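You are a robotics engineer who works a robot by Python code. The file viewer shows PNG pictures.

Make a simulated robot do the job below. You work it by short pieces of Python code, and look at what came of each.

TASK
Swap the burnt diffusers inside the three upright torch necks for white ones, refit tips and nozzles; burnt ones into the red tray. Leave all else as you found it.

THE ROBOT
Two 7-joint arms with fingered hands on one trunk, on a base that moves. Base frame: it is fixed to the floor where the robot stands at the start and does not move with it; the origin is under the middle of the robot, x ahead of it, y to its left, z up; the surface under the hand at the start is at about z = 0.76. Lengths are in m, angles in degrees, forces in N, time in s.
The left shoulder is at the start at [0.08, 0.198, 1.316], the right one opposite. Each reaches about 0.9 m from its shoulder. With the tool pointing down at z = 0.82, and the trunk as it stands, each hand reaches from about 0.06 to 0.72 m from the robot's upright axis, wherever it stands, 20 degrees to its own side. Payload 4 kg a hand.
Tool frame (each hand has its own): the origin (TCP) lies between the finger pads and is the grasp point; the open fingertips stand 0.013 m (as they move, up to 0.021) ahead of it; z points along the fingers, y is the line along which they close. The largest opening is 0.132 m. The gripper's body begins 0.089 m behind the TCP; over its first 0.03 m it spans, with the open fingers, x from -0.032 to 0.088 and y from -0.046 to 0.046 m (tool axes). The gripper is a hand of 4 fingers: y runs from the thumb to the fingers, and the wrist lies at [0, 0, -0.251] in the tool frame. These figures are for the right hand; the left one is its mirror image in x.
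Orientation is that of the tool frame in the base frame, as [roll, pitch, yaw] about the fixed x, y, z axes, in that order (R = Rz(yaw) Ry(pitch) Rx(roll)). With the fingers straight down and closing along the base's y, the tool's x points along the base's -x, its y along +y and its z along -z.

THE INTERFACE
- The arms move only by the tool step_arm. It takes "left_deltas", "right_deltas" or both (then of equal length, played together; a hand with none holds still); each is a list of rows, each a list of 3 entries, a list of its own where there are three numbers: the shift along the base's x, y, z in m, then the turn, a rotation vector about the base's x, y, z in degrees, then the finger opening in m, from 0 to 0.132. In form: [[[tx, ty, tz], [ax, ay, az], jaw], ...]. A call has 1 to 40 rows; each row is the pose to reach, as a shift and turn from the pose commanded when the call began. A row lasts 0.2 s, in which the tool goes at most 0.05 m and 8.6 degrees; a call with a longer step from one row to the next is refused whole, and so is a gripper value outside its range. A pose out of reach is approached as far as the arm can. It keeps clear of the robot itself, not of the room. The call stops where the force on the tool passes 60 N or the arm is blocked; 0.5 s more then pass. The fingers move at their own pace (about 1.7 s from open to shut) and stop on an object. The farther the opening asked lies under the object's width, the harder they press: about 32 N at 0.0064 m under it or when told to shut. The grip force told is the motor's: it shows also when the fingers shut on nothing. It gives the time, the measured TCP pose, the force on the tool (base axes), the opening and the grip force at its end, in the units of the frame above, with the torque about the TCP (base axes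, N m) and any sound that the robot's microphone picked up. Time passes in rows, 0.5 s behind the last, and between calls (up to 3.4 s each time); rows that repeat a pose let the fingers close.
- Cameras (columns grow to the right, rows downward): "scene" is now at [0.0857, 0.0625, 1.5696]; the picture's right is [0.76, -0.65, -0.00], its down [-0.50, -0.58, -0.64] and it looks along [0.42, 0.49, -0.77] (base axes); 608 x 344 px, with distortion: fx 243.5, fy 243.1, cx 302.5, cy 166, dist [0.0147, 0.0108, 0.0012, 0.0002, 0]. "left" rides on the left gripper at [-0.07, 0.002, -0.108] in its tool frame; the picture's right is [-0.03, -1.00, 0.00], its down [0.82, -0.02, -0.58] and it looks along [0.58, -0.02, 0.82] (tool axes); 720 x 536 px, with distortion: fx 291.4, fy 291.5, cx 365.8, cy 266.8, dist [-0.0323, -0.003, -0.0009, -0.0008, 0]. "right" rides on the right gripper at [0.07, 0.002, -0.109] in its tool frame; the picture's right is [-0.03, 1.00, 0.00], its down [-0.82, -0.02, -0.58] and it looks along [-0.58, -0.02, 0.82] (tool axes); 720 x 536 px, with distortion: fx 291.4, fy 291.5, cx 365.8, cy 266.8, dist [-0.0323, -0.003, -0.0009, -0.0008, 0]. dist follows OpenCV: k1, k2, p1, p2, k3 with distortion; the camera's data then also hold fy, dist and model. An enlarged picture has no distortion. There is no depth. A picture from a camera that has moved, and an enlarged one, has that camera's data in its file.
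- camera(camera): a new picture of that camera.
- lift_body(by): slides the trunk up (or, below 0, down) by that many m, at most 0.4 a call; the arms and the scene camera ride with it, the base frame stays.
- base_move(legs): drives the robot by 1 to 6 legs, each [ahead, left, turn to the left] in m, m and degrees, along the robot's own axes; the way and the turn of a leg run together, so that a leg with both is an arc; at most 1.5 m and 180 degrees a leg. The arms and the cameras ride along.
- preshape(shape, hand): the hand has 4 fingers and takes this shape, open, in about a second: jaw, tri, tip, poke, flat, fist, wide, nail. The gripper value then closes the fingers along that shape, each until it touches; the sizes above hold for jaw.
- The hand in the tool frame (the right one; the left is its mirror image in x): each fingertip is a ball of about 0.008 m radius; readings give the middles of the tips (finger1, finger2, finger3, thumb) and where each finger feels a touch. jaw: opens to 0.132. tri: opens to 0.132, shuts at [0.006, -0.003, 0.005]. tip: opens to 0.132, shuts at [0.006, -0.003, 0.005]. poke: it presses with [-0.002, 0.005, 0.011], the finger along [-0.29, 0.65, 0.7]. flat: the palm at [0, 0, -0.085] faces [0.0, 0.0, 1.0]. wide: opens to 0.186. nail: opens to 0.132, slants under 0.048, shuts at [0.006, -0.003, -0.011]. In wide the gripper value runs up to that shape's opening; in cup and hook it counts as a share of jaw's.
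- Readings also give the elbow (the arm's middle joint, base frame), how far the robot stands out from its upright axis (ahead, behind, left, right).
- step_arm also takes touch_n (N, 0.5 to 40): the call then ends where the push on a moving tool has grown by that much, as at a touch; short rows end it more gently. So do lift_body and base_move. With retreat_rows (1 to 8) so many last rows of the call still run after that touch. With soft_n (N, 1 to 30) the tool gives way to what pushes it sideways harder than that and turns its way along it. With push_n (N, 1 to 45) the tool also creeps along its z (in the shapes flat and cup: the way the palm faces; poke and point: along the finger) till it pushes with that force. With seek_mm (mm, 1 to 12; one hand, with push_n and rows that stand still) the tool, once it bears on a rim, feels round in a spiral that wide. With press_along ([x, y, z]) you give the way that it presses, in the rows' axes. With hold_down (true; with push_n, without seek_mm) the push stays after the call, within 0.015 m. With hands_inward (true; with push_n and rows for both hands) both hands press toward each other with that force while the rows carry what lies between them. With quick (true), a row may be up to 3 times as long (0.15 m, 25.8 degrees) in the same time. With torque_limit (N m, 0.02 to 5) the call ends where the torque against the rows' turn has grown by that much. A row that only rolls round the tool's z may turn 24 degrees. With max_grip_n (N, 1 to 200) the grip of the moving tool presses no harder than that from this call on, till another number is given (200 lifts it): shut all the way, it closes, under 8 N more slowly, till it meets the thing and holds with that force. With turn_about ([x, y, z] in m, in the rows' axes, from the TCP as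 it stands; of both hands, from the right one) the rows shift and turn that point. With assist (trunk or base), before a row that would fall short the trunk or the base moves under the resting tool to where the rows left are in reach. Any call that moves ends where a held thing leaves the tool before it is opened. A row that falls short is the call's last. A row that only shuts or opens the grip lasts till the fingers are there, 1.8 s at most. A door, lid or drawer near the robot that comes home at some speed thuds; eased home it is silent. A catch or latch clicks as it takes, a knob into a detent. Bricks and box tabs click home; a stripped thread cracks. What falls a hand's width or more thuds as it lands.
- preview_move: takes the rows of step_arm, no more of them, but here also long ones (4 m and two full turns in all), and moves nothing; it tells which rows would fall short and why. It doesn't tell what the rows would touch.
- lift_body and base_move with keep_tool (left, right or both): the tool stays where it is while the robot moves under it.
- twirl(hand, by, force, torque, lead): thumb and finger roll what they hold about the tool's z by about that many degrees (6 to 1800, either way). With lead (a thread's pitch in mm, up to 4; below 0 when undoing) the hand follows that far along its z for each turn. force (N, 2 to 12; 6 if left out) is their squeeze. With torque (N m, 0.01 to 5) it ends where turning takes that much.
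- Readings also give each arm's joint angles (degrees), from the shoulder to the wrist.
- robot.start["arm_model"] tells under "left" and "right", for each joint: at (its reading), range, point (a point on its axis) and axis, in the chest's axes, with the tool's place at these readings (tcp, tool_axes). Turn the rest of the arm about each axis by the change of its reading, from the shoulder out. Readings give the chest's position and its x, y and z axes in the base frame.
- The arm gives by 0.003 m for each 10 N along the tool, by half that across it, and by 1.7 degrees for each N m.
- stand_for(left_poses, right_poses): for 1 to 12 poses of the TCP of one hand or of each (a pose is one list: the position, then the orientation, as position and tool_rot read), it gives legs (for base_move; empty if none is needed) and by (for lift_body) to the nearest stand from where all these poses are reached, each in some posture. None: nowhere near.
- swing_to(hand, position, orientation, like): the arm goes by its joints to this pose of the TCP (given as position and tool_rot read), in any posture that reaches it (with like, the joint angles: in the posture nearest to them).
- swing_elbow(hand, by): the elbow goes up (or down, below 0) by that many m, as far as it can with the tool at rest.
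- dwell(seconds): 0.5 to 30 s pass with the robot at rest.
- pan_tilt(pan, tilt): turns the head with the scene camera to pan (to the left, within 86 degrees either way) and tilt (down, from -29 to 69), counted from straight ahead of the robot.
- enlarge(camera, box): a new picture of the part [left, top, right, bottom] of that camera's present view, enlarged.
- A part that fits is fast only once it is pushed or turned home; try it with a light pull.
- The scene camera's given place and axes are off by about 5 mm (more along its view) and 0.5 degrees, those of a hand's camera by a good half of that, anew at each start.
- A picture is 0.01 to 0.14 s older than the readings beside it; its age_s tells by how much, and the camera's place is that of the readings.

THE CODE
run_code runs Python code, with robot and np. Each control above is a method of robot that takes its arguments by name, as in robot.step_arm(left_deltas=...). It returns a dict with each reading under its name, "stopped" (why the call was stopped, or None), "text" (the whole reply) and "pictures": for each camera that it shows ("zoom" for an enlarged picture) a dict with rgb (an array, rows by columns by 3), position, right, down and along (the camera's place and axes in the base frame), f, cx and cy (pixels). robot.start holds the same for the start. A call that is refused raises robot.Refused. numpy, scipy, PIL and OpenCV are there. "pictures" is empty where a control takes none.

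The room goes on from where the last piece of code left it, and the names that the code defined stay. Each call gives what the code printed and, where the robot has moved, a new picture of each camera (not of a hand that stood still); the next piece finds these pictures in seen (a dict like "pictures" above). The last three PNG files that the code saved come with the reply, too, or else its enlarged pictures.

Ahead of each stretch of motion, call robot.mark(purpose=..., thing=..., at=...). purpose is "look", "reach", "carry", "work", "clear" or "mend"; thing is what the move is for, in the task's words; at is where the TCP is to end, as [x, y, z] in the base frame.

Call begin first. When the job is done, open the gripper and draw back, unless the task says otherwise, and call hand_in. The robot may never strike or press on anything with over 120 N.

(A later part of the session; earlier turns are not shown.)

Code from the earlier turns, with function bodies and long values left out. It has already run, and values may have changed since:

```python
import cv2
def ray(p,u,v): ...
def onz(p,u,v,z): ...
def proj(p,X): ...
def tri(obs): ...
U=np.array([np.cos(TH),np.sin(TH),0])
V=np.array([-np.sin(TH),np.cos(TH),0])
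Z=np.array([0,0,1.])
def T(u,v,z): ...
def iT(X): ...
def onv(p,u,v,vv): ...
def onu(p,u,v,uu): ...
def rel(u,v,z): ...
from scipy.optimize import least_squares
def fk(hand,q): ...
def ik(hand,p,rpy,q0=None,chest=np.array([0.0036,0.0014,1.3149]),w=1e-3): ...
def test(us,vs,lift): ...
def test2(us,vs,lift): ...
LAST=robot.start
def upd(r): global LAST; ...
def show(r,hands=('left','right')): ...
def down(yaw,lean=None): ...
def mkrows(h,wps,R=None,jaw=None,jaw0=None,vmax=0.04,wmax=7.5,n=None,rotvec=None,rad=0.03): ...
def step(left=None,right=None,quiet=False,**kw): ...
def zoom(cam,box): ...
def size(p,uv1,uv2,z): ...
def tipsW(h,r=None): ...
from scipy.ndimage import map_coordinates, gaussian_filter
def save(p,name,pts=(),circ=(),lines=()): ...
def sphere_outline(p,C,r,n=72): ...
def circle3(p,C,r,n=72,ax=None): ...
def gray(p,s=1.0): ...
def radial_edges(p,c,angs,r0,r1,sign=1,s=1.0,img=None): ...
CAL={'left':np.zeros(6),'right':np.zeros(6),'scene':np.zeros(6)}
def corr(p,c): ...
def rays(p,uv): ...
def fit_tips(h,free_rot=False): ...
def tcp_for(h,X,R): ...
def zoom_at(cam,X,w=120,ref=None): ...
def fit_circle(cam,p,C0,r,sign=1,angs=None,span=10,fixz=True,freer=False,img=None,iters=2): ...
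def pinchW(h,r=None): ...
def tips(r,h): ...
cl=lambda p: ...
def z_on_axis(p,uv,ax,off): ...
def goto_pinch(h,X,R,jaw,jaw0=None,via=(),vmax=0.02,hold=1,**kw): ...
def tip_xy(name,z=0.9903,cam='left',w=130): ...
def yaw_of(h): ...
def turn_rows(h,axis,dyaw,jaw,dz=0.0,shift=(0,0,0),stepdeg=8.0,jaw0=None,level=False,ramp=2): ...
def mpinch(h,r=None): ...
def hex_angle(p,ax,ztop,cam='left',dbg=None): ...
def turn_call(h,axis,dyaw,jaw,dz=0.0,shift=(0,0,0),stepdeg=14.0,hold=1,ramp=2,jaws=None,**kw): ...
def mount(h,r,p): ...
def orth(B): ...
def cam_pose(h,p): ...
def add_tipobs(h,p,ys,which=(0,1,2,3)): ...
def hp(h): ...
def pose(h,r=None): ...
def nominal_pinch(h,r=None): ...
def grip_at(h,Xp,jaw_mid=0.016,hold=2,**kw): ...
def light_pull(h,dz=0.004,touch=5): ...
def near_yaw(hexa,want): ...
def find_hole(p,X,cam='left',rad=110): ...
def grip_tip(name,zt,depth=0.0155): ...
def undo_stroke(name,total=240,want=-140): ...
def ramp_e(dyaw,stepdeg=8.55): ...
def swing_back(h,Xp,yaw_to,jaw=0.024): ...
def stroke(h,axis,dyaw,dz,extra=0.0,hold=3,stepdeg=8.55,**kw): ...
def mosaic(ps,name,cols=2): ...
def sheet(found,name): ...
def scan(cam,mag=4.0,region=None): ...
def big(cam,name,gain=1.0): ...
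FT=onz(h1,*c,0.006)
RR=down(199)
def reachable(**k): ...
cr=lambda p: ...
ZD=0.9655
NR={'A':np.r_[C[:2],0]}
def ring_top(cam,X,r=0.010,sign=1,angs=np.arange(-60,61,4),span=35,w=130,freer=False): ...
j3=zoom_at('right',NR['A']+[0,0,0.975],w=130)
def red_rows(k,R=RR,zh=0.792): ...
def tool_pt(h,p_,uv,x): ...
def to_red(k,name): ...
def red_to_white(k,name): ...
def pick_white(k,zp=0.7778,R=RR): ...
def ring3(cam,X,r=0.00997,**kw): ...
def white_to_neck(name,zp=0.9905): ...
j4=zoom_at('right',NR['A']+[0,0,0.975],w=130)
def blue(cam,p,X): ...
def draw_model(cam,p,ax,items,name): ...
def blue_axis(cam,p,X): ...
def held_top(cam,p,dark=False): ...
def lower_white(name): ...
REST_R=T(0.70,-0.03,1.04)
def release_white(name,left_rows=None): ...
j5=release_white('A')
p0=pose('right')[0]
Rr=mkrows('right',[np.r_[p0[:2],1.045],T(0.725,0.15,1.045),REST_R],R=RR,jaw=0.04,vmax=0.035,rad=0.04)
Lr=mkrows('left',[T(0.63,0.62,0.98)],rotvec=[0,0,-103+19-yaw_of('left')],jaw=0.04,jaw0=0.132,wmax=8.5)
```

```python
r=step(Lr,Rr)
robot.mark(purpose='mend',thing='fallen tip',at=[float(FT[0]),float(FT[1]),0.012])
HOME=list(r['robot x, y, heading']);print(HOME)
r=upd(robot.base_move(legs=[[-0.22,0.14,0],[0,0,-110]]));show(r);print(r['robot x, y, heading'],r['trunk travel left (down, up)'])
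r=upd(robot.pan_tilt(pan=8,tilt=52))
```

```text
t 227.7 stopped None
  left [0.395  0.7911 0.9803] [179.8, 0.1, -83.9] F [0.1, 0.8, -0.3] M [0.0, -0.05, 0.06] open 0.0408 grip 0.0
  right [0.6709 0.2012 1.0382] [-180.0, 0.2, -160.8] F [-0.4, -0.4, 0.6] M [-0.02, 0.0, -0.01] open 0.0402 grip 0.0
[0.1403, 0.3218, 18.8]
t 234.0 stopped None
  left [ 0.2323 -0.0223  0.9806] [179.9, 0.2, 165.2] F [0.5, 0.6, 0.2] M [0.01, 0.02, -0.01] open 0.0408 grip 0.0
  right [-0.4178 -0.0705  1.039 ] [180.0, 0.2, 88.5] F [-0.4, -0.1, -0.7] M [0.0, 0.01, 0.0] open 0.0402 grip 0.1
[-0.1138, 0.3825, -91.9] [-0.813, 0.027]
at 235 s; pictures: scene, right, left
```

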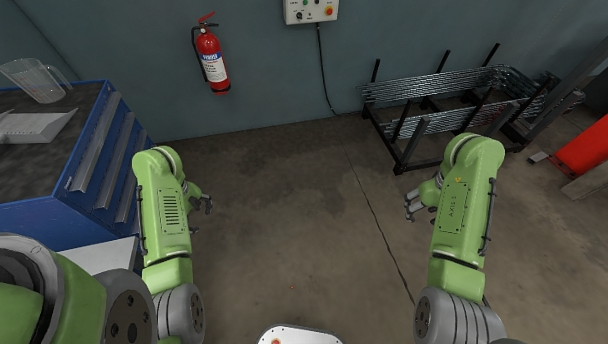

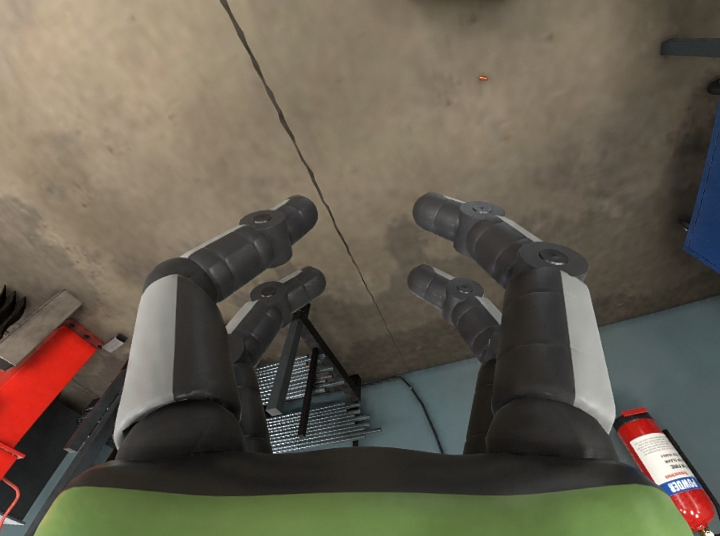

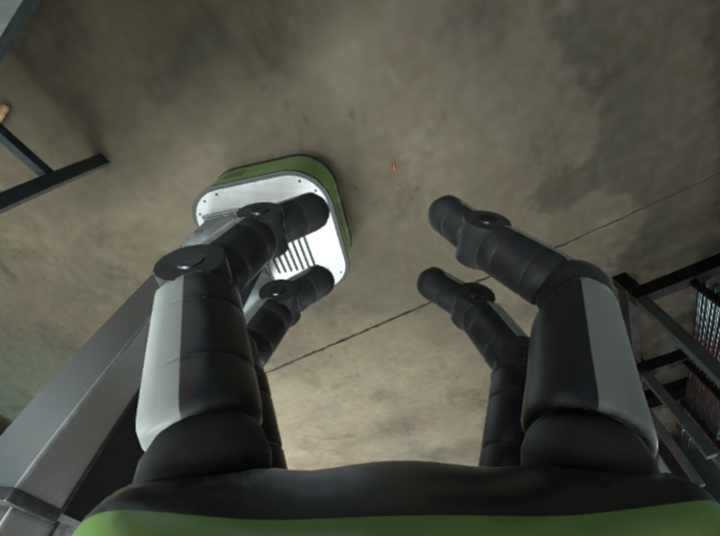

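```python
def copper(p):
    im=gaussian_filter(np.asarray(p['rgb']).astype(float),(0.8,0.8,0));m=(im[...,0]>1.33*im[...,1])&(im[...,0]-im[...,2]>22)
    n,lab,st,cen=cv2.connectedComponentsWithStats(cv2.morphologyEx(m.astype(np.uint8),cv2.MORPH_CLOSE,np.ones((7,7),np.uint8)))
    i=1+np.argmax(st[1:,4]);return lab==i,cen[i]
q1=zoom('left',[364,144,424,189]);q2=zoom('right',[453,55,513,100])
m1,c1_=copper(q1);m2,c2_=copper(q2)
X,e=tri([(cl(q1),*c1_),(cr(q2),*c2_)]);print(X,e,onz(cl(q1),*c1_,0.006),onz(cr(q2),*c2_,0.006))
FT=onz(cl(q1),*c1_,0.006)
r=upd(robot.lift_body(by=-0.4));r=upd(robot.lift_body(by=-0.38));show(r);print(r['left_elbow'],r['trunk travel left (down, up)'])
```

```text
[-0.0248 -0.0619  0.0077] [0.0010241834496996212, 0.001024183449699616] [-0.0252 -0.0609  0.006 ] [-0.0242 -0.063   0.006 ]
t 239.2 stopped None
  left [ 0.2332 -0.0206  0.7404] [179.9, 0.1, 165.3] F [-0.6, 0.4, 0.4] M [0.02, -0.01, 0.0] open 0.0408 grip 0.0
  right [-0.4163 -0.07    0.7979] [180.0, 0.2, 88.6] F [0.0, 0.1, 0.4] M [-0.01, 0.03, -0.05] open 0.0402 grip 0.0
[0.0987, 0.257, 0.9547] [-0.572, 0.268]
at 239 s; pictures: scene, right, left, 622_zoom.png, 623_zoom.png
```

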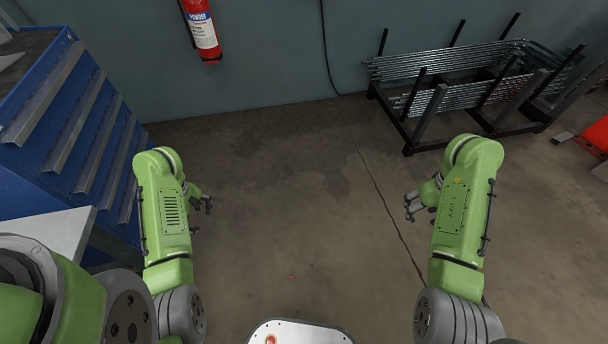

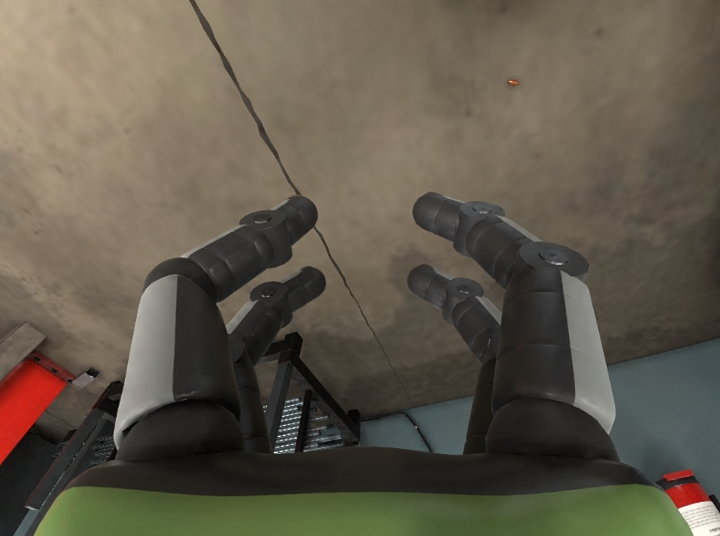

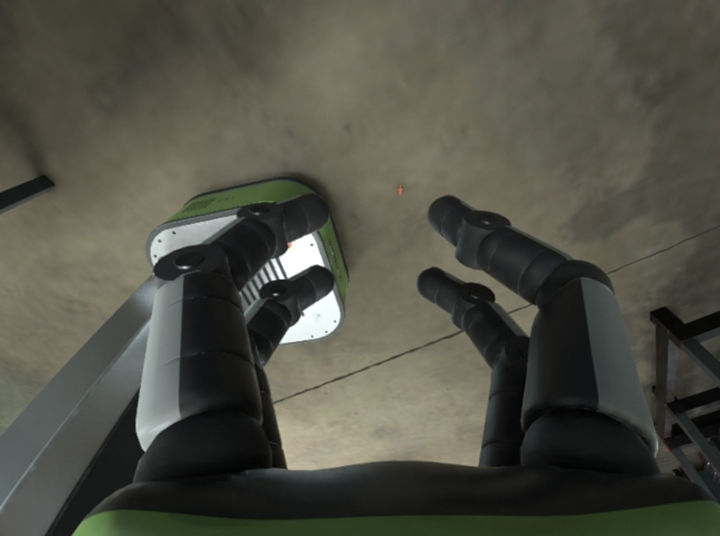

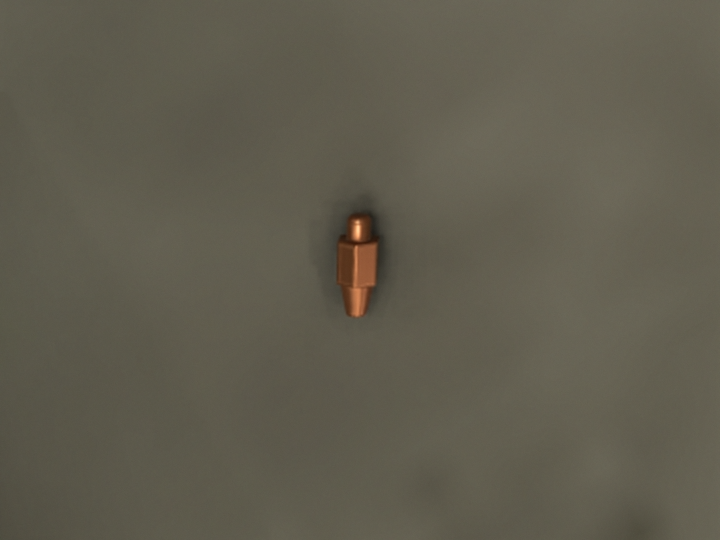

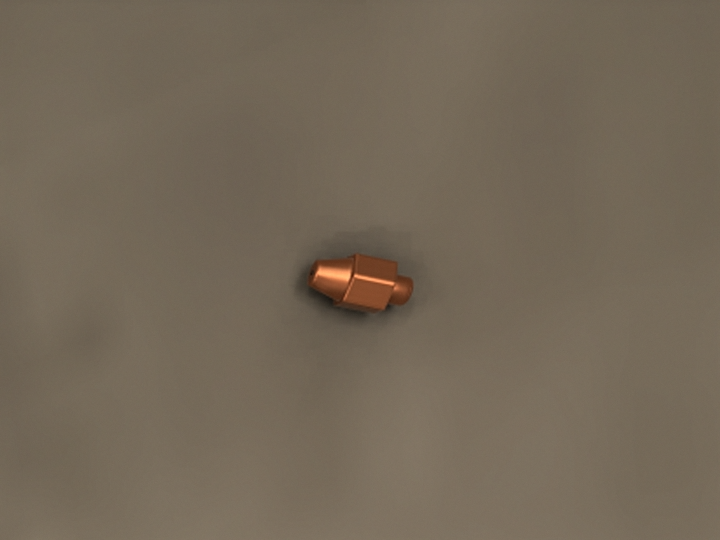

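```python
print(LAST['text'])
```

```text
time_s: 239.2
left_position: [0.2332, -0.0206, 0.7404]
left_tool_rot: [179.9, 0.1, 165.3]
left_ft_force: [-0.6, 0.4, 0.4]
left_ft_torque: [0.02, -0.01, 0.0]
left_opening: 0.0408
left_finger_force: 0.0
left_shape: tip
left_fingertips: [[-0.0182, 0.0278, 0.0054], [0.0183, 0.0274, 0.0044], [0.0183, -0.0276, 0.0057], [-0.0189, -0.0279, 0.0054]]
left_joint angles: [27.5, -38.5, 88.9, 53.6, 132.2, 130.9, -87.8]
left_elbow: [0.0987, 0.257, 0.9547]
left hand out of reach, approached as far as the arm can: row 1 (row 1: the arm would meet the robot's body; short by 0.347 m and 0.0 degrees)
right_position: [-0.4163, -0.07, 0.7979]
right_tool_rot: [180.0, 0.2, 88.6]
right_ft_force: [0.0, 0.1, 0.4]
right_ft_torque: [-0.01, 0.03, -0.05]
right_opening: 0.0402
right_finger_force: 0.0
right_shape: jaw
right_fingertips: [[0.0182, 0.0281, 0.005], [-0.018, 0.0283, 0.0047], [-0.018, -0.0285, 0.0047], [0.0171, -0.0279, 0.0054]]
right_joint angles: [13.2, -24.8, 88.4, 48.3, 121.9, 145.5, 18.0]
right_elbow: [-0.3418, 0.2173, 0.9722]
trunk travel left (down, up): [-0.572, 0.268]
robot x, y, heading: [-0.1138, 0.3825, -91.9]
stands out: [0.52, 0.275, 0.456, 0.353]
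chest position: [-0.1147, 0.3826, 1.165]
chest axes: [[-0.0344, -0.9994, -0.0013], [0.9994, -0.0344, -0.0001], [0.0001, -0.0013, 1.0]]
head pan, tilt: [7.9, 52.0]
at 239 s; pictures: none, as the robot has not moved
```

```python
ca=onz(cl(q1),356,316,0.006);cb=onz(cl(q1),360,213,0.006);ax_=ca-cb;YF=np.degrees(np.arctan2(ax_[1],ax_[0]));print('yaw',YF,np.linalg.norm(ax_))
RF=down(YF)
hv=tcp_for('left',np.r_[FT[:2],0.65],RF)
Lr=mkrows('left',[hv],R=RF,jaw=0.03,jaw0=0.04)
pr_=pose('right')[0];Rr=mkrows('right',[pr_+[-0.005,-0.06,-0.05]],n=len(Lr))
if reachable(left_deltas=Lr,right_deltas=Rr):
    r=step(Lr,Rr);print(r['left_joint angles'],r['right_joint angles'])
    r=upd(robot.lift_body(by=-0.3));show(r);print([l for l in r['text'].split('\n') if 'reach' in l],r['trunk travel left (down, up)'])
```

```text
yaw 167.7979807215755 0.0312227648959482
t 240.3 stopped stopped in row 4 (left hand): the arm was blocked (arm near the robot's body); the commanded pose is now the measured one
  left [ 0.1917 -0.0267  0.7286] [179.7, 0.4, 165.8] F [-0.3, -0.7, 0.3] M [-0.02, 0.01, 0.01] open 0.0348 grip 0.1
  right [-0.4171 -0.0781  0.7912] [-179.9, 0.3, 88.6] F [-0.7, -0.1, -0.4] M [0.0, -0.02, 0.01] open 0.0402 grip 0.1
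[20.7, -39.8, 84.9, 59.5, 131.1, 132.2, -81.5] [12.9, -22.7, 88.0, 45.6, 123.5, 143.4, 20.0]
t 241.1 stopped None
  left [ 0.1919 -0.0272  0.7226] [179.7, 0.4, 165.8] F [-0.7, 0.3, -0.6] M [0.02, 0.0, 0.01] open 0.0348 grip 0.0
  right [-0.4173 -0.0796  0.7844] [180.0, 0.2, 88.6] F [-0.6, -0.7, 0.0] M [0.01, 0.01, 0.02] open 0.0402 grip 0.1
["left hand out of reach, approached as far as the arm can: row 1 (row 1: the arm would meet the robot's body; short by 0.293 m and 0.0 degrees)"] [-0.563, 0.277]
at 241 s; pictures: scene, right, left
```

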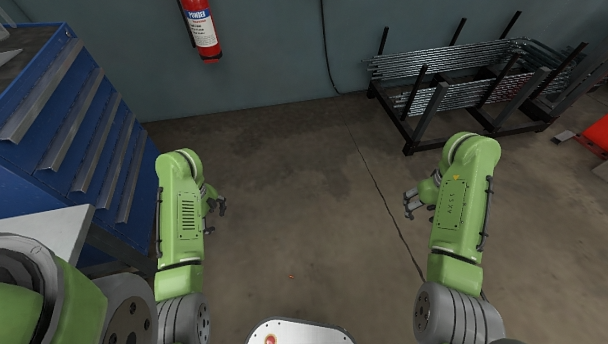

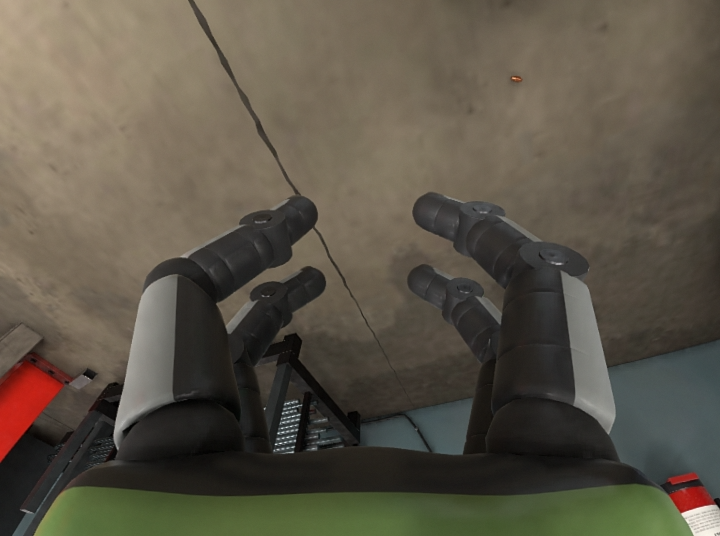

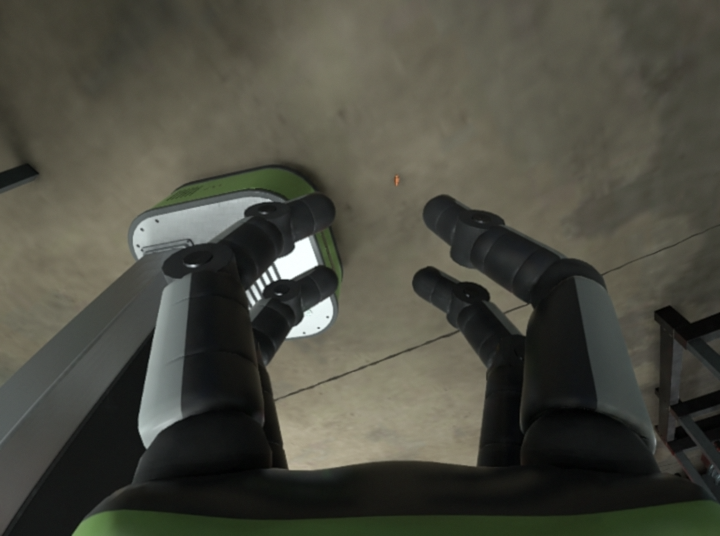

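```python
print(LAST['left_joint angles'],LAST['left_elbow'],LAST['chest position'])
pts=fk('left',LAST['left_joint angles'])[2];print(pts)
hd=np.radians(LAST['robot x, y, heading'][2]);AH=np.array([np.cos(hd),np.sin(hd),0]);LF=np.array([-np.sin(hd),np.cos(hd),0])
p0=pose('left')[0]
wp=[p0+0.09*AH-[0,0,0.03],np.r_[hv[:2],0.66]+0.06*AH]
Lr=mkrows('left',wp,R=RF,jaw=0.03,jaw0=0.035,vmax=0.03,rad=0.04)
print(reachable(left_deltas=Lr))
ch=np.array([0,0,LAST['chest position'][2]]);b0=np.r_[LAST['robot x, y, heading'][:2],0]
for w in wp+[np.r_[hv[:2],0.55]]:
    rel_=np.array([(w-b0)@AH,(w-b0)@LF,w[2]]);print(rel_,np.round(ik('left',rel_,[180,0,YF-np.degrees(hd)-360],q0=LAST['left_joint angles'],chest=ch)[0]))
```

```text
[20.7, -39.8, 84.8, 59.7, 131.1, 132.1, -81.5] [0.091, 0.2604, 0.9297] [-0.1144, 0.3827, 1.1539]
[[ 0.0763  0.1955  0.1007]
 [ 0.0766  0.1956  0.0006]
 [-0.0236  0.1578 -0.1287]
 [ 0.1115  0.2089 -0.2215]
 [ 0.2085  0.2456 -0.2313]
 [ 0.396   0.3164 -0.1781]
 [ 0.396   0.3171 -0.2481]]
True
[0.4883 0.3188 0.6931] [ 17. -12.  68.  45. 136. 125. -71.]
[0.497  0.0855 0.66  ] [-15.  -9.  59.  47. 139. 120. -36.]
[0.437  0.0855 0.55  ] [-17. -16.  51.  48. 150.  99. -24.]
at 241 s; pictures: scene
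```

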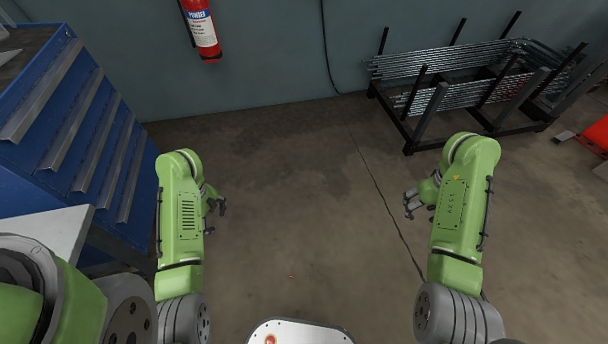

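```python
def notes(r): return [l for l in r['text'].split('\n') if any(k in l for k in ('reach','heard','stopped','short'))]
r=step(Lr);print(r['left_joint angles'],notes(r))
if not r['stopped']:
    r=upd(robot.lift_body(by=-0.3));print(notes(r),r['trunk travel left (down, up)'])
    if not notes(r):
        r=upd(robot.lift_body(by=min(0,max(-0.25,r['trunk travel left (down, up)'][0]+0.02))));print(notes(r),r['trunk travel left (down, up)'])
    show(r)
```

```text
t 244.4 stopped None
  left [-0.0462 -0.1167  0.6597] [179.6, 0.1, 167.8] F [0.8, -0.2, -0.4] M [0.01, -0.02, -0.03] open 0.03 grip 0.1
[-15.0, -8.6, 57.1, 49.4, 138.0, 121.5, -37.0] []
[] [-0.263, 0.577]
[] [-0.025, 0.815]
t 252.8 stopped None
  left [-0.0448 -0.1164  0.1174] [179.9, 0.2, 167.8] F [0.3, 0.0, -0.7] M [-0.01, 0.04, 0.0] open 0.03 grip 0.0
  right [-0.4178 -0.079   0.2413] [180.0, 0.2, 88.6] F [0.0, -0.3, 0.5] M [-0.01, 0.0, -0.01] open 0.0402 grip 0.0
at 253 s; pictures: scene, right, left
```

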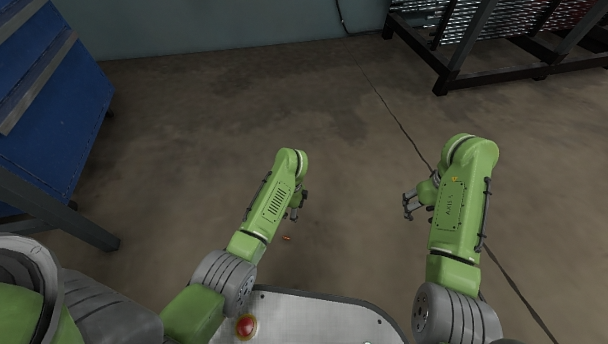

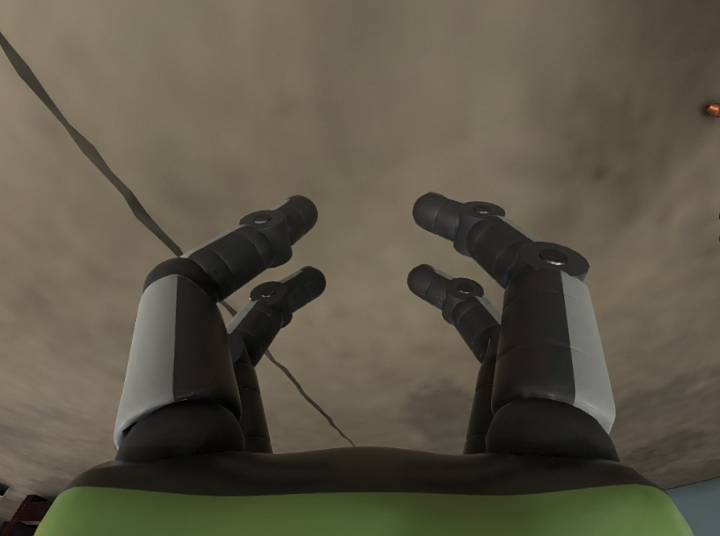

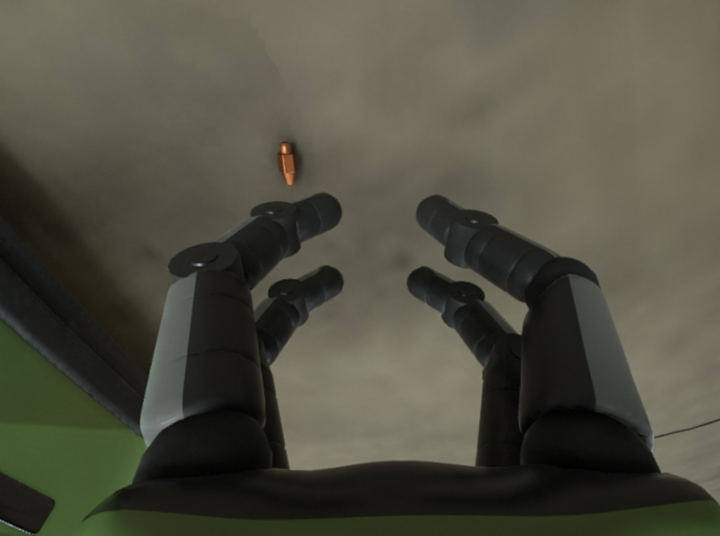

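```python
q3=zoom('left',[248,133,328,193]);print(q3['f'])
```

```text
2565.6
at 253 s; pictures: 642_zoom.png
```

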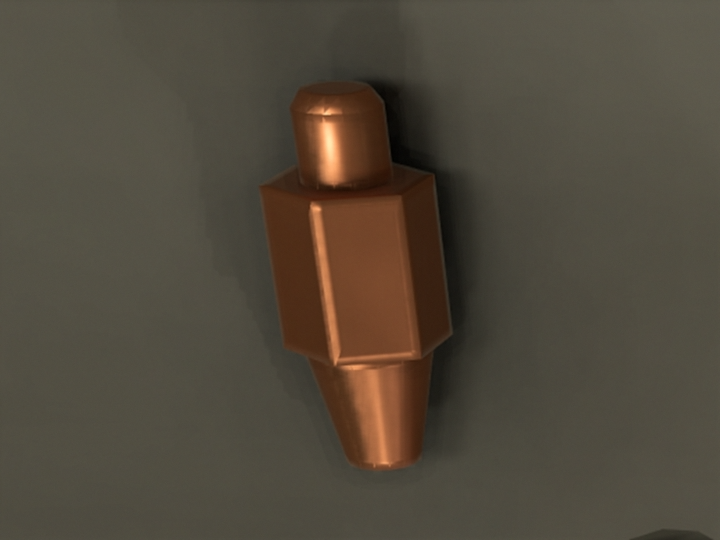

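```python
def hexfit(p,pts,z):
    P=np.array([onz(cl(p),*uv,z) for uv in pts]);return P
P=hexfit(q3,[(261,186),(435,174),(453,333),(285,348)],0.006)
print('width',np.linalg.norm(P[0]-P[1]),np.linalg.norm(P[2]-P[3]),'len',np.linalg.norm(P[0]-P[3]),np.linalg.norm(P[1]-P[2]))
Cc=P.mean(0);ax_=(P[2]+P[3]-P[0]-P[1]);YF=np.degrees(np.arctan2(ax_[1],ax_[0]));print(Cc,YF)
st=onz(cl(q3),338,88,0.006);print('stud len',np.linalg.norm(st-(P[0]+P[1])/2),'dia',size(cl(q3),(292,112),(384,106),0.006),'cone len',np.linalg.norm(onz(cl(q3),385,462,0.006)-(P[2]+P[3])/2))
X,e=tri([(cl(q3),358,260),(cl(q1),358,264),(cr(q2),372,283)]);print(X,e)
RF=down(YF)
robot.mark(purpose='mend',thing='fallen tip',at=tcp_for('left',Cc,RF).tolist())
rows=goto_pinch('left',np.r_[Cc[:2],0.024],RF,0.026,0.03,via=[tcp_for('left',np.r_[Cc[:2],0.06],RF)],vmax=0.02)
if reachable(left_deltas=rows):
    r=step(rows);tips(r,'left');q4=zoom_at('left',Cc,w=130)
```

```text
width 0.014327716351011955 0.014396191616520981 len 0.013090658731803496 0.012768218108480106
[-0.0259 -0.0579  0.006 ] 168.07440880449437
stud len 0.007023672950208759 dia 0.007455456837291902 cone len 0.010416199984752008
[-0.0234 -0.0616  0.0149] [0.00092817651000164, 0.0009978665196042945, 0.001456446993581024]
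t 255.2 stopped None
  left [-0.0415 -0.0543  0.0296] [-179.8, -0.1, 168.1] F [-0.8, -0.3, -1.0] M [0.03, -0.01, 0.04] open 0.026 grip 0.1
  tips [[-0.0179, 0.0219, 0.0053], [0.0177, 0.0206, 0.006], [0.0176, -0.0222, 0.0057], [-0.0175, -0.0217, 0.0048]] touch None meanF None pinch [-0.0417 -0.0468  0.0245]
at 255 s; pictures: scene, left, 647_zoom.png
```

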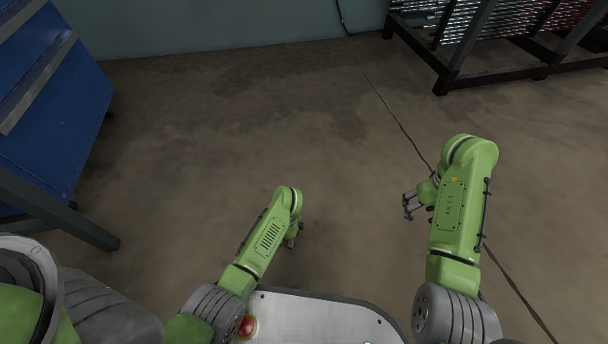

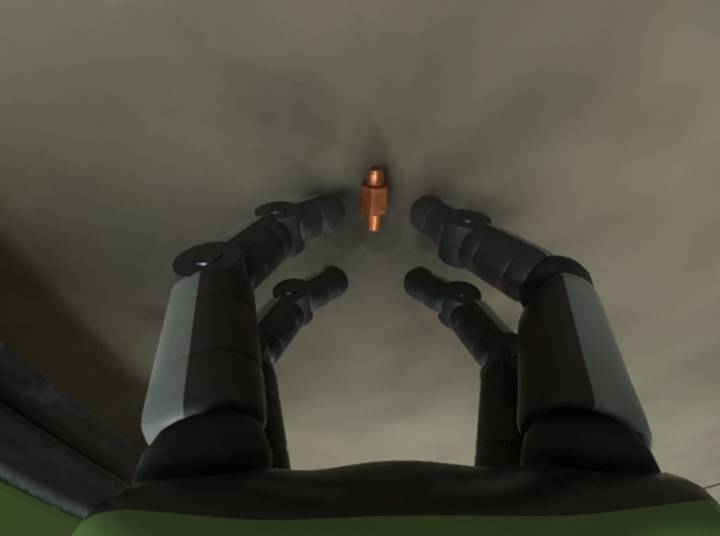

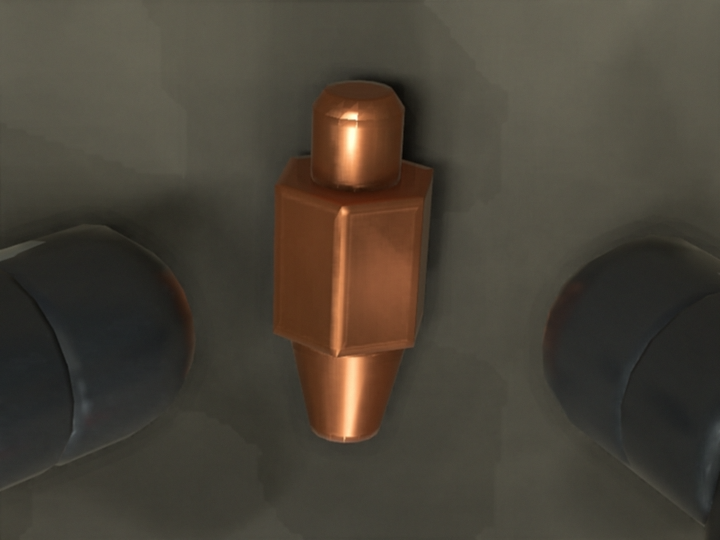

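```python
def hex_model(x):
    c=x[:3];a=np.array([np.cos(x[3]),np.sin(x[3]),0]);s=np.cross(Z,a);Rh=0.00693;L=x[5]
    return lambda k,end:c+a*end*L/2+Rh*(np.cos(x[4]+k*np.pi/3)*Z+np.sin(x[4]+k*np.pi/3)*s)
obs=[(0,-1,344,207),(0,1,337,355),(-1,-1,277,193),(-1,1,274,333),(1,-1,423,199),(1,1,415,346),(2,-1,433,169),(-2,-1,291,157)]
def f(x):
    m=hex_model(x);return np.concatenate([proj(cl(q4),m(k,e))[0]-[u,v] for k,e,u,v in obs])
s=least_squares(f,np.r_[Cc,np.radians(YF),0,0.013],x_scale=[1e-3]*3+[0.05,0.05,1e-3]);print(s.x[:3],np.degrees(s.x[3:5]),s.x[5],np.round(s.fun,1))
print(nominal_pinch('left'),yaw_of('left'))
```

```text
[-0.0241 -0.0576  0.0058] [168.5912  -9.7127] 0.01266001814761778 [-0.8  1.5  1.3  1.3 -1.  -5.3  0.8 -0.3  0.9  0.  -0.4 -1.  -0.4  1.1 -0.3  2.6]
[-0.0245 -0.0584  0.0236] 168.16563137145033
at 255 s; pictures: none, as the robot has not moved
```

```python
Ct=s.x[:3].copy();d=Ct-nominal_pinch('left');d[2]=0
zs=np.r_[0.003,0.007,0.010,np.arange(0.012,0.0215,0.0015)]
r=step([[(d*min(1,(i+1)/2)-[0,0,z]).tolist(),[0,0,0],0.023] for i,z in enumerate(zs)],touch_n=3);tips(r,'left');print(nominal_pinch('left'))
q5=zoom_at('left',Ct,w=130)
```

```text
t 256.0 stopped stopped in row 2 (left hand): the arm was blocked (forearm on the robot's body); the commanded pose is now the measured one
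  left [-0.0427 -0.0566  0.0292] [-179.7, -0.1, 168.1] F [0.3, -0.4, 0.0] M [0.0, 0.0, 0.0] open 0.0175 grip 13.0
  tips [[-0.0175, 0.0057, -0.0004], [0.0188, 0.0061, 0.0001], [0.0178, -0.0062, 0.0005], [-0.0184, -0.0085, 0.001]] touch None meanF None pinch [-0.0441 -0.05    0.0289]
[-0.027  -0.0604  0.0247]
at 256 s; hardest press of base, trunk or arm so far: 35 N; pictures: scene, left, 655_zoom.png
```

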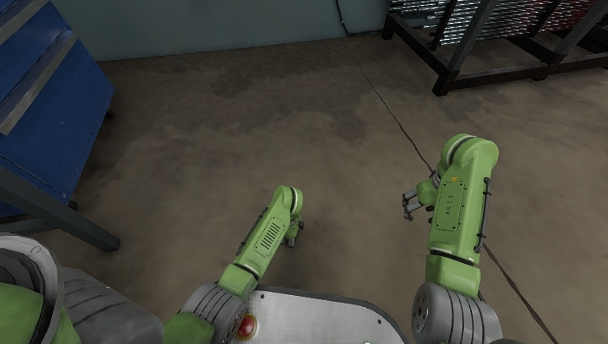

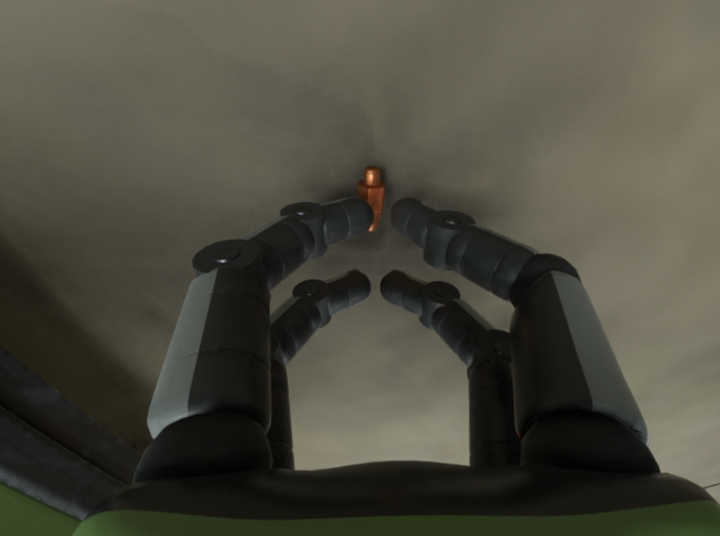

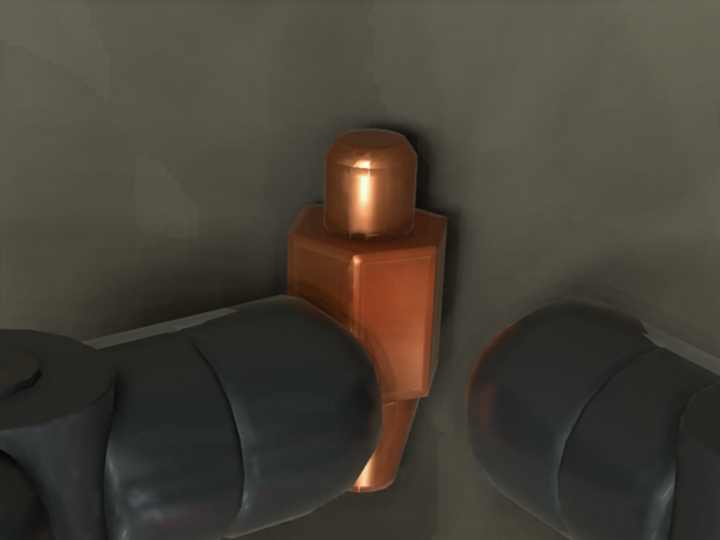

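```python
print(LAST['text'])
chz=LAST['chest position'][2];b0=np.r_[LAST['robot x, y, heading'][:2],0]
print(fk('left',LAST['left_joint angles'])[2]+[0,0,chz])
w=tcp_for('left',Ct,RF);rel_=np.array([(w-b0)@AH,(w-b0)@LF,w[2]])
for dz in (0,0.04,0.08,0.11):
    q,e,a=ik('left',rel_,[180,0,YF-np.degrees(hd)-360],q0=LAST['left_joint angles'],chest=np.array([0,0,chz+dz]));print(dz,np.round(q),round(e,1),(fk('left',q)[2]+[0,0,chz+dz])[3:5].ravel())
```

```text
time_s: 256.0
left_position: [-0.0427, -0.0566, 0.0292]
left_tool_rot: [-179.7, -0.1, 168.1]
left_ft_force: [0.3, -0.4, 0.0]
left_ft_torque: [0.0, 0.0, 0.0]
left_opening: 0.0175
left_finger_force: 13.0
left_shape: tip
left_fingertips: [[-0.0175, 0.0057, -0.0004], [0.0188, 0.0061, 0.0001], [0.0178, -0.0062, 0.0005], [-0.0184, -0.0085, 0.001]]
left_joint angles: [-16.9, -16.1, 46.2, 57.7, 146.5, 105.9, -26.5]
left_elbow: [0.0562, 0.2311, 0.3287]
right_position: [-0.4178, -0.0788, 0.2408]
right_tool_rot: [180.0, 0.3, 88.6]
right_ft_force: [-0.1, -0.1, 0.0]
right_ft_torque: [0.0, -0.01, -0.01]
right_opening: 0.0402
right_finger_force: 0.1
right_shape: jaw
right_fingertips: [[0.0182, 0.0281, 0.005], [-0.018, 0.0283, 0.0047], [-0.018, -0.0285, 0.0047], [0.0171, -0.0279, 0.0054]]
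right_joint angles: [12.8, -21.9, 85.0, 47.9, 123.4, 143.5, 20.0]
right_elbow: [-0.3404, 0.2131, 0.4178]
left joints allow a turn about the tool's z of: [150.0, 0.0]
the left forearm leant on something, up to 35 N
trunk travel left (down, up): [-0.027, 0.813]
robot x, y, heading: [-0.1138, 0.3825, -91.9]
stands out: [0.529, 0.275, 0.282, 0.353]
chest position: [-0.1132, 0.3835, 0.6176]
chest axes: [[-0.0344, -0.9994, -0.0011], [0.9994, -0.0344, 0.0007], [-0.0007, -0.0011, 1.0]]
head pan, tilt: [7.9, 52.0]
hardest press of base, trunk or arm so far: 35 N
stops so far: 2
stopped in row 2 (left hand): the arm was blocked (forearm on the robot's body); the commanded pose is now the measured one
[[0.0763 0.1955 0.7183]
 [0.0765 0.1956 0.6182]
 [0.0324 0.2094 0.4568]
 [0.1431 0.176  0.3298]
 [0.2353 0.1481 0.2902]
 [0.4336 0.0879 0.2827]
 [0.4342 0.0879 0.2127]]
0 [-17. -14.  43.  56. 148. 102. -25.] 0.0 [0.1466 0.1747 0.3261 0.2364 0.1472 0.2812]
0.04 [-17.  -9.  36.  51. 152.  94. -21.] 0.0 [0.1554 0.172  0.3596 0.2398 0.1461 0.3044]
0.08 [-17.  -3.  29.  45. 156.  84. -17.] 0.0 [0.1692 0.1677 0.3952 0.2463 0.1441 0.3295]
0.11 [-17.   3.  22.  40. 159.  77. -15.] 0.0 [0.1842 0.1631 0.4239 0.2542 0.1417 0.3499]
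at 256 s; hardest press of base, trunk or arm so far: 35 N; pictures: none, as the robot has not moved
```

```python
r=upd(robot.lift_body(by=0.08,keep_tool='left'));show(r,['left']);print(notes(r),r['left_joint angles'],r['left_elbow'],r['left_fingertips'])
r=step([[[0,0,0],[0,0,0],0.026]]*2);tips(r,'left')
q5=zoom_at('left',Ct,w=130);print(nominal_pinch('left'))
m=hex_model(s.x);save(q5,'cal.png',pts=[proj(cl(q5),m(k,e))[0] for k,e,u,v in obs])
```

```text
t 258.3 stopped None
  left [-0.0409 -0.0563  0.0294] [-179.9, -0.1, 168.2] F [-0.2, 0.7, -0.6] M [-0.01, -0.01, 0.06] open 0.0237 grip 0.1
[] [-17.0, -9.3, 39.2, 44.8, 154.0, 88.7, -19.0] [0.05, 0.2146, 0.3947] [[-0.0179, 0.0185, 0.0048], [0.0176, 0.0192, 0.0042], [0.0184, -0.0189, 0.0051], [-0.0178, -0.0197, 0.005]]
t 259.2 stopped None
  left [-0.0408 -0.0562  0.0295] [-179.9, -0.1, 168.1] F [-0.7, 0.0, 1.1] M [0.03, -0.03, 0.0] open 0.0265 grip 0.1
  tips [[-0.0177, 0.0212, 0.0052], [0.0181, 0.0214, 0.0052], [0.0183, -0.0203, 0.0049], [-0.0186, -0.0216, 0.0055]] touch None meanF [0.05, -0.06, -0.01] pinch [-0.0414 -0.0494  0.0241]
[-0.0252 -0.0592  0.0243]
at 259 s; hardest press of base, trunk or arm so far: 35 N; pictures: scene, right, left, cal.png
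```

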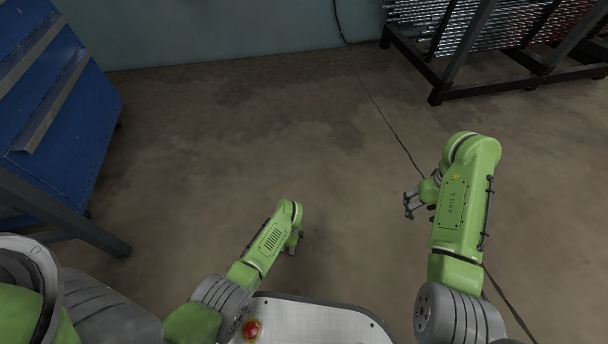

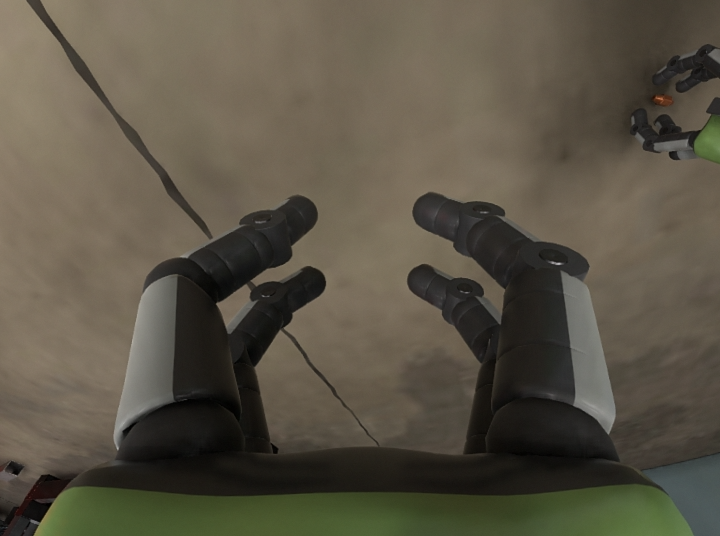

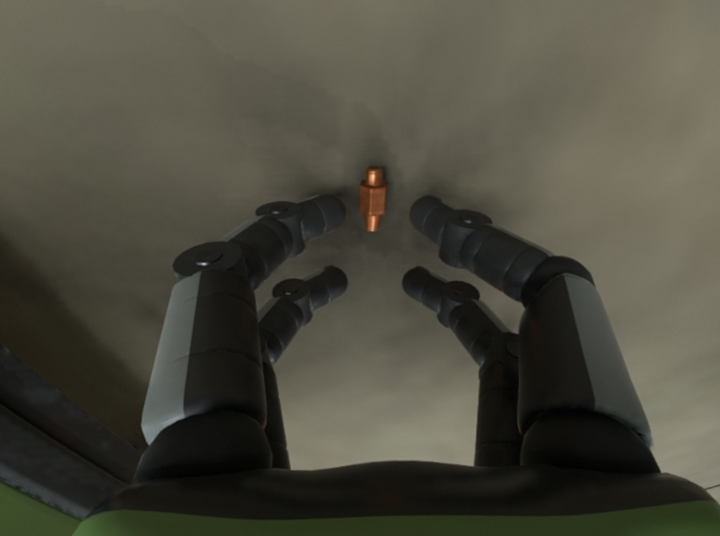

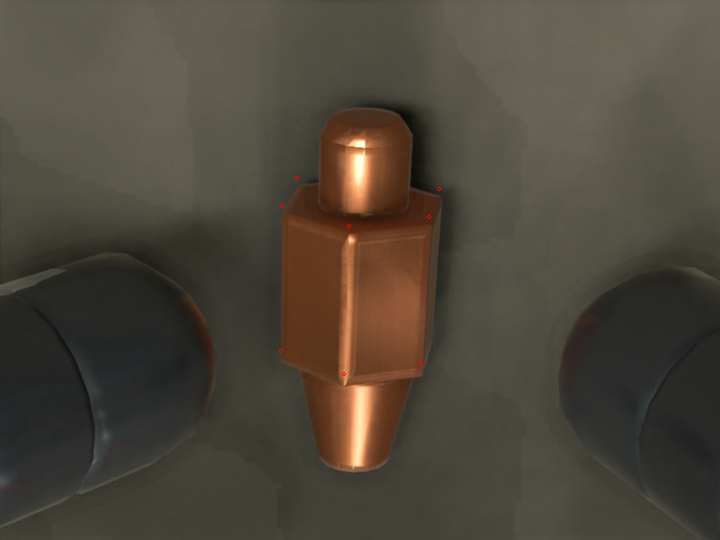

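```python
Ct=onz(cl(q5),*(proj(cl(q5),Ct)[0]+[3,9]),0.0058);d=Ct-nominal_pinch('left');d[2]=0;print(d)
zs=np.r_[0.003,0.007,0.010,np.arange(0.012,0.0225,0.0015)]
r=step([[(d*min(1,(i+1)/2)-[0,0,z]).tolist(),[0,0,0],0.026] for i,z in enumerate(zs)],touch_n=3);tips(r,'left');print(nominal_pinch('left'),notes(r))
q6=zoom_at('left',Ct,w=130)
```

```text
[0.0002 0.0014 0.    ]
t 261.4 stopped stopped in row 8 (left hand): the force on the tool changed by as much as was asked; the commanded pose now lies on the row's line, as far along as the tool got
  left [-0.043  -0.0559  0.014 ] [-179.9, 0.0, 168.2] F [-0.3, 1.6, 2.2] M [0.02, -0.05, 0.01] open 0.0265 grip 0.0
  tips [[-0.0191, 0.0223, 0.0057], [0.0181, 0.0214, 0.0052], [0.0183, -0.0203, 0.0049], [-0.0186, -0.0216, 0.0055]] touch [[-0.0196, 0.0209, 0.0138], None, [0.0175, -0.0194, 0.0133], None] meanF None pinch [-0.0425 -0.0482  0.0084]
[-0.026  -0.0596  0.0092] ["stopped in row 8 (left hand): the force on the tool changed by as much as was asked; the commanded pose now lies on the row's line, as far along as the tool got"]
at 261 s; hardest press of base, trunk or arm so far: 35 N; pictures: scene, left, 667_zoom.png
```

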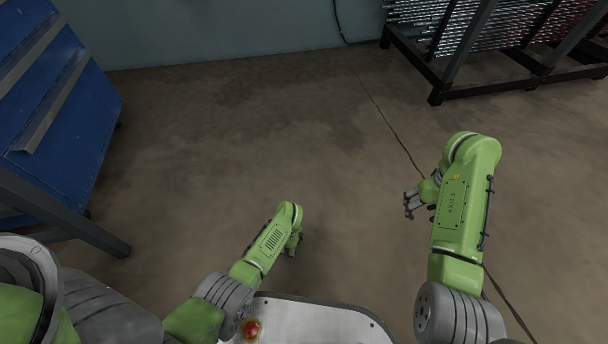

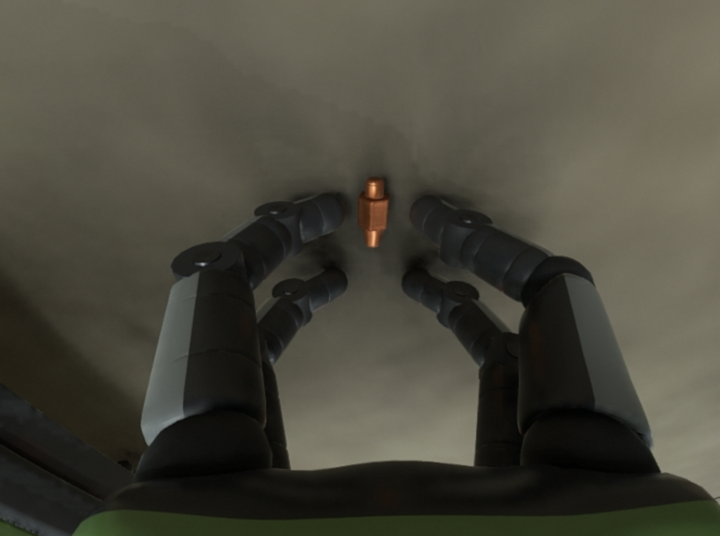

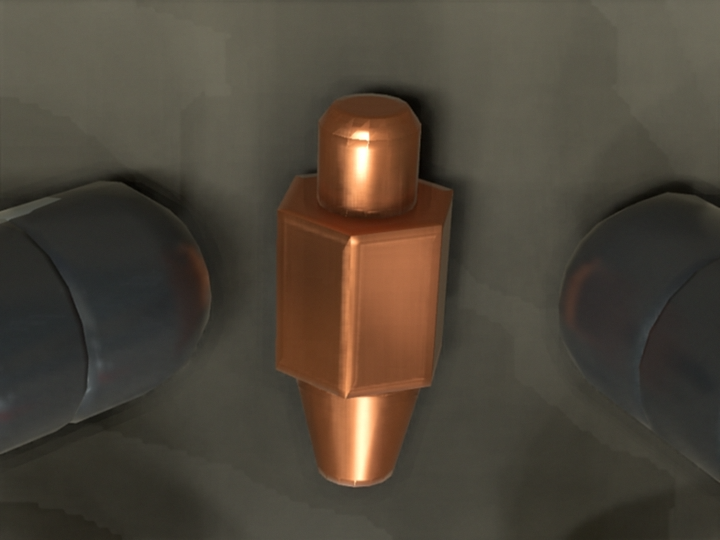

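```python
r=step([[[0,0,0],[0,0,0],0.0]]*6,max_grip_n=6,push_n=3);tips(r,'left');print(nominal_pinch('left'),notes(r))
q7=zoom_at('left',Ct,w=130)
```

```text
t 263.8 stopped None
  left [-0.04   -0.0563  0.0148] [-179.9, 0.0, 168.2] F [0.9, 1.8, 3.7] M [0.09, -0.06, 0.03] open 0.0036 grip 5.9
  tips [[-0.0176, 0.0161, 0.0052], [0.0185, 0.0068, 0.0039], [0.0172, -0.0036, 0.0047], [-0.018, -0.0088, 0.0047]] touch [[-0.0187, 0.0121, 0.0078], None, None, [-0.0176, -0.0031, 0.0061]] meanF [0.22, 0.92, 2.16] pinch [-0.039  -0.0462  0.0098]
[-0.0255 -0.0593  0.0097] []
at 264 s; hardest press of base, trunk or arm so far: 35 N; pictures: scene, left, 672_zoom.png
```

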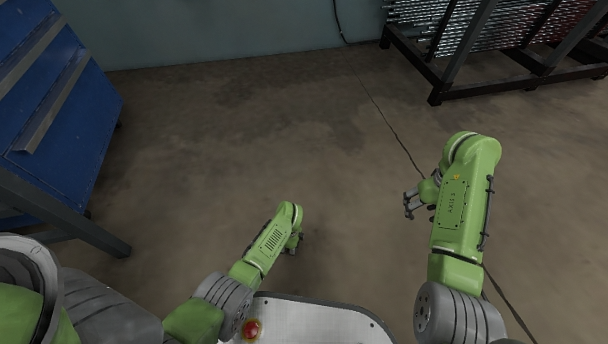

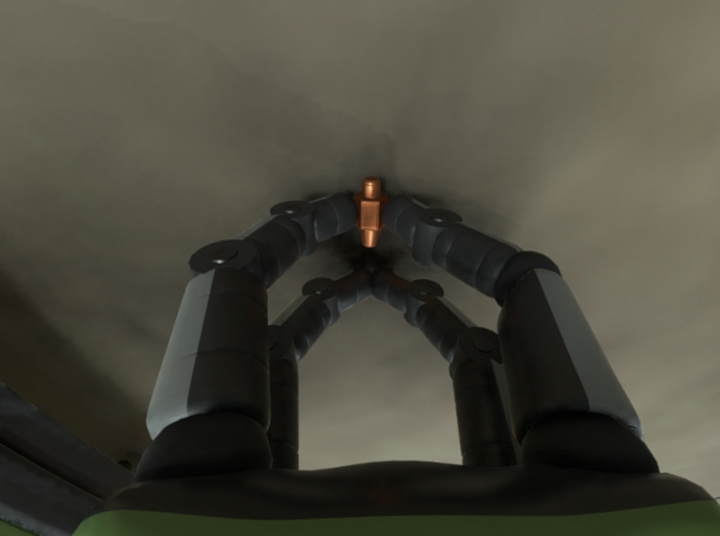

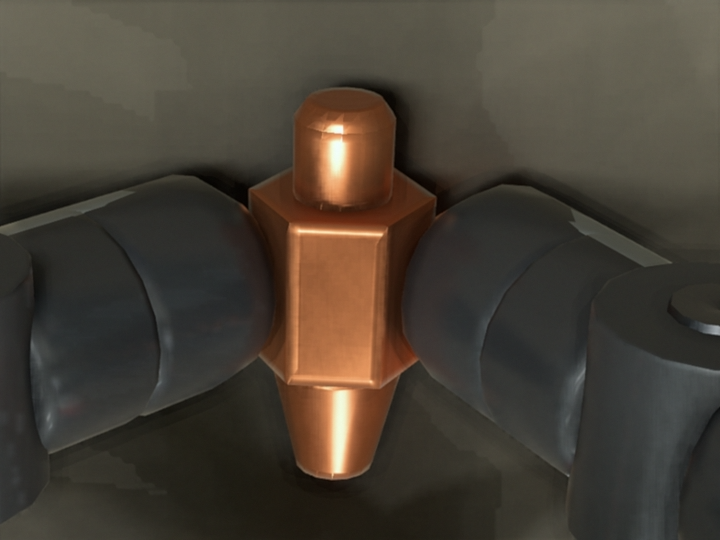

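```python
r=step([[[0,0,z],[0,0,0],0.0] for z in (0.004,0.01,0.015,0.015,0.015)]);tips(r,'left');print(notes(r))
q8=zoom('left',[310,165,440,262])
r=upd(robot.dwell(seconds=4));tips(r,'left')
q9=zoom('left',[310,165,440,262])
```

```text
t 264.8 stopped None
  left [-0.0424 -0.0552  0.0281] [-179.9, -0.1, 168.1] F [-0.2, -0.2, 0.1] M [0.01, 0.0, 0.0] open 0.0036 grip 6.1
  tips [[-0.0176, 0.0161, 0.0052], [0.0185, 0.0068, 0.0039], [0.0172, -0.0036, 0.0047], [-0.018, -0.0088, 0.0047]] touch [[-0.0179, 0.0104, 0.007], None, None, [-0.0175, -0.0027, 0.0061]] meanF [0.18, 0.04, -0.34] pinch [-0.0409 -0.0444  0.0231]
[]
  tips [[-0.0176, 0.0161, 0.0052], [0.0185, 0.0068, 0.0039], [0.0172, -0.0036, 0.0047], [-0.018, -0.0088, 0.0047]] touch [[-0.0184, 0.0098, 0.0066], None, None, [-0.0179, -0.0025, 0.0064]] meanF [-0.01, -0.01, -0.19] pinch [-0.0409 -0.0444  0.023 ]
at 269 s; hardest press of base, trunk or arm so far: 35 N; pictures: scene, left, 675_zoom.png, 677_zoom.png
```

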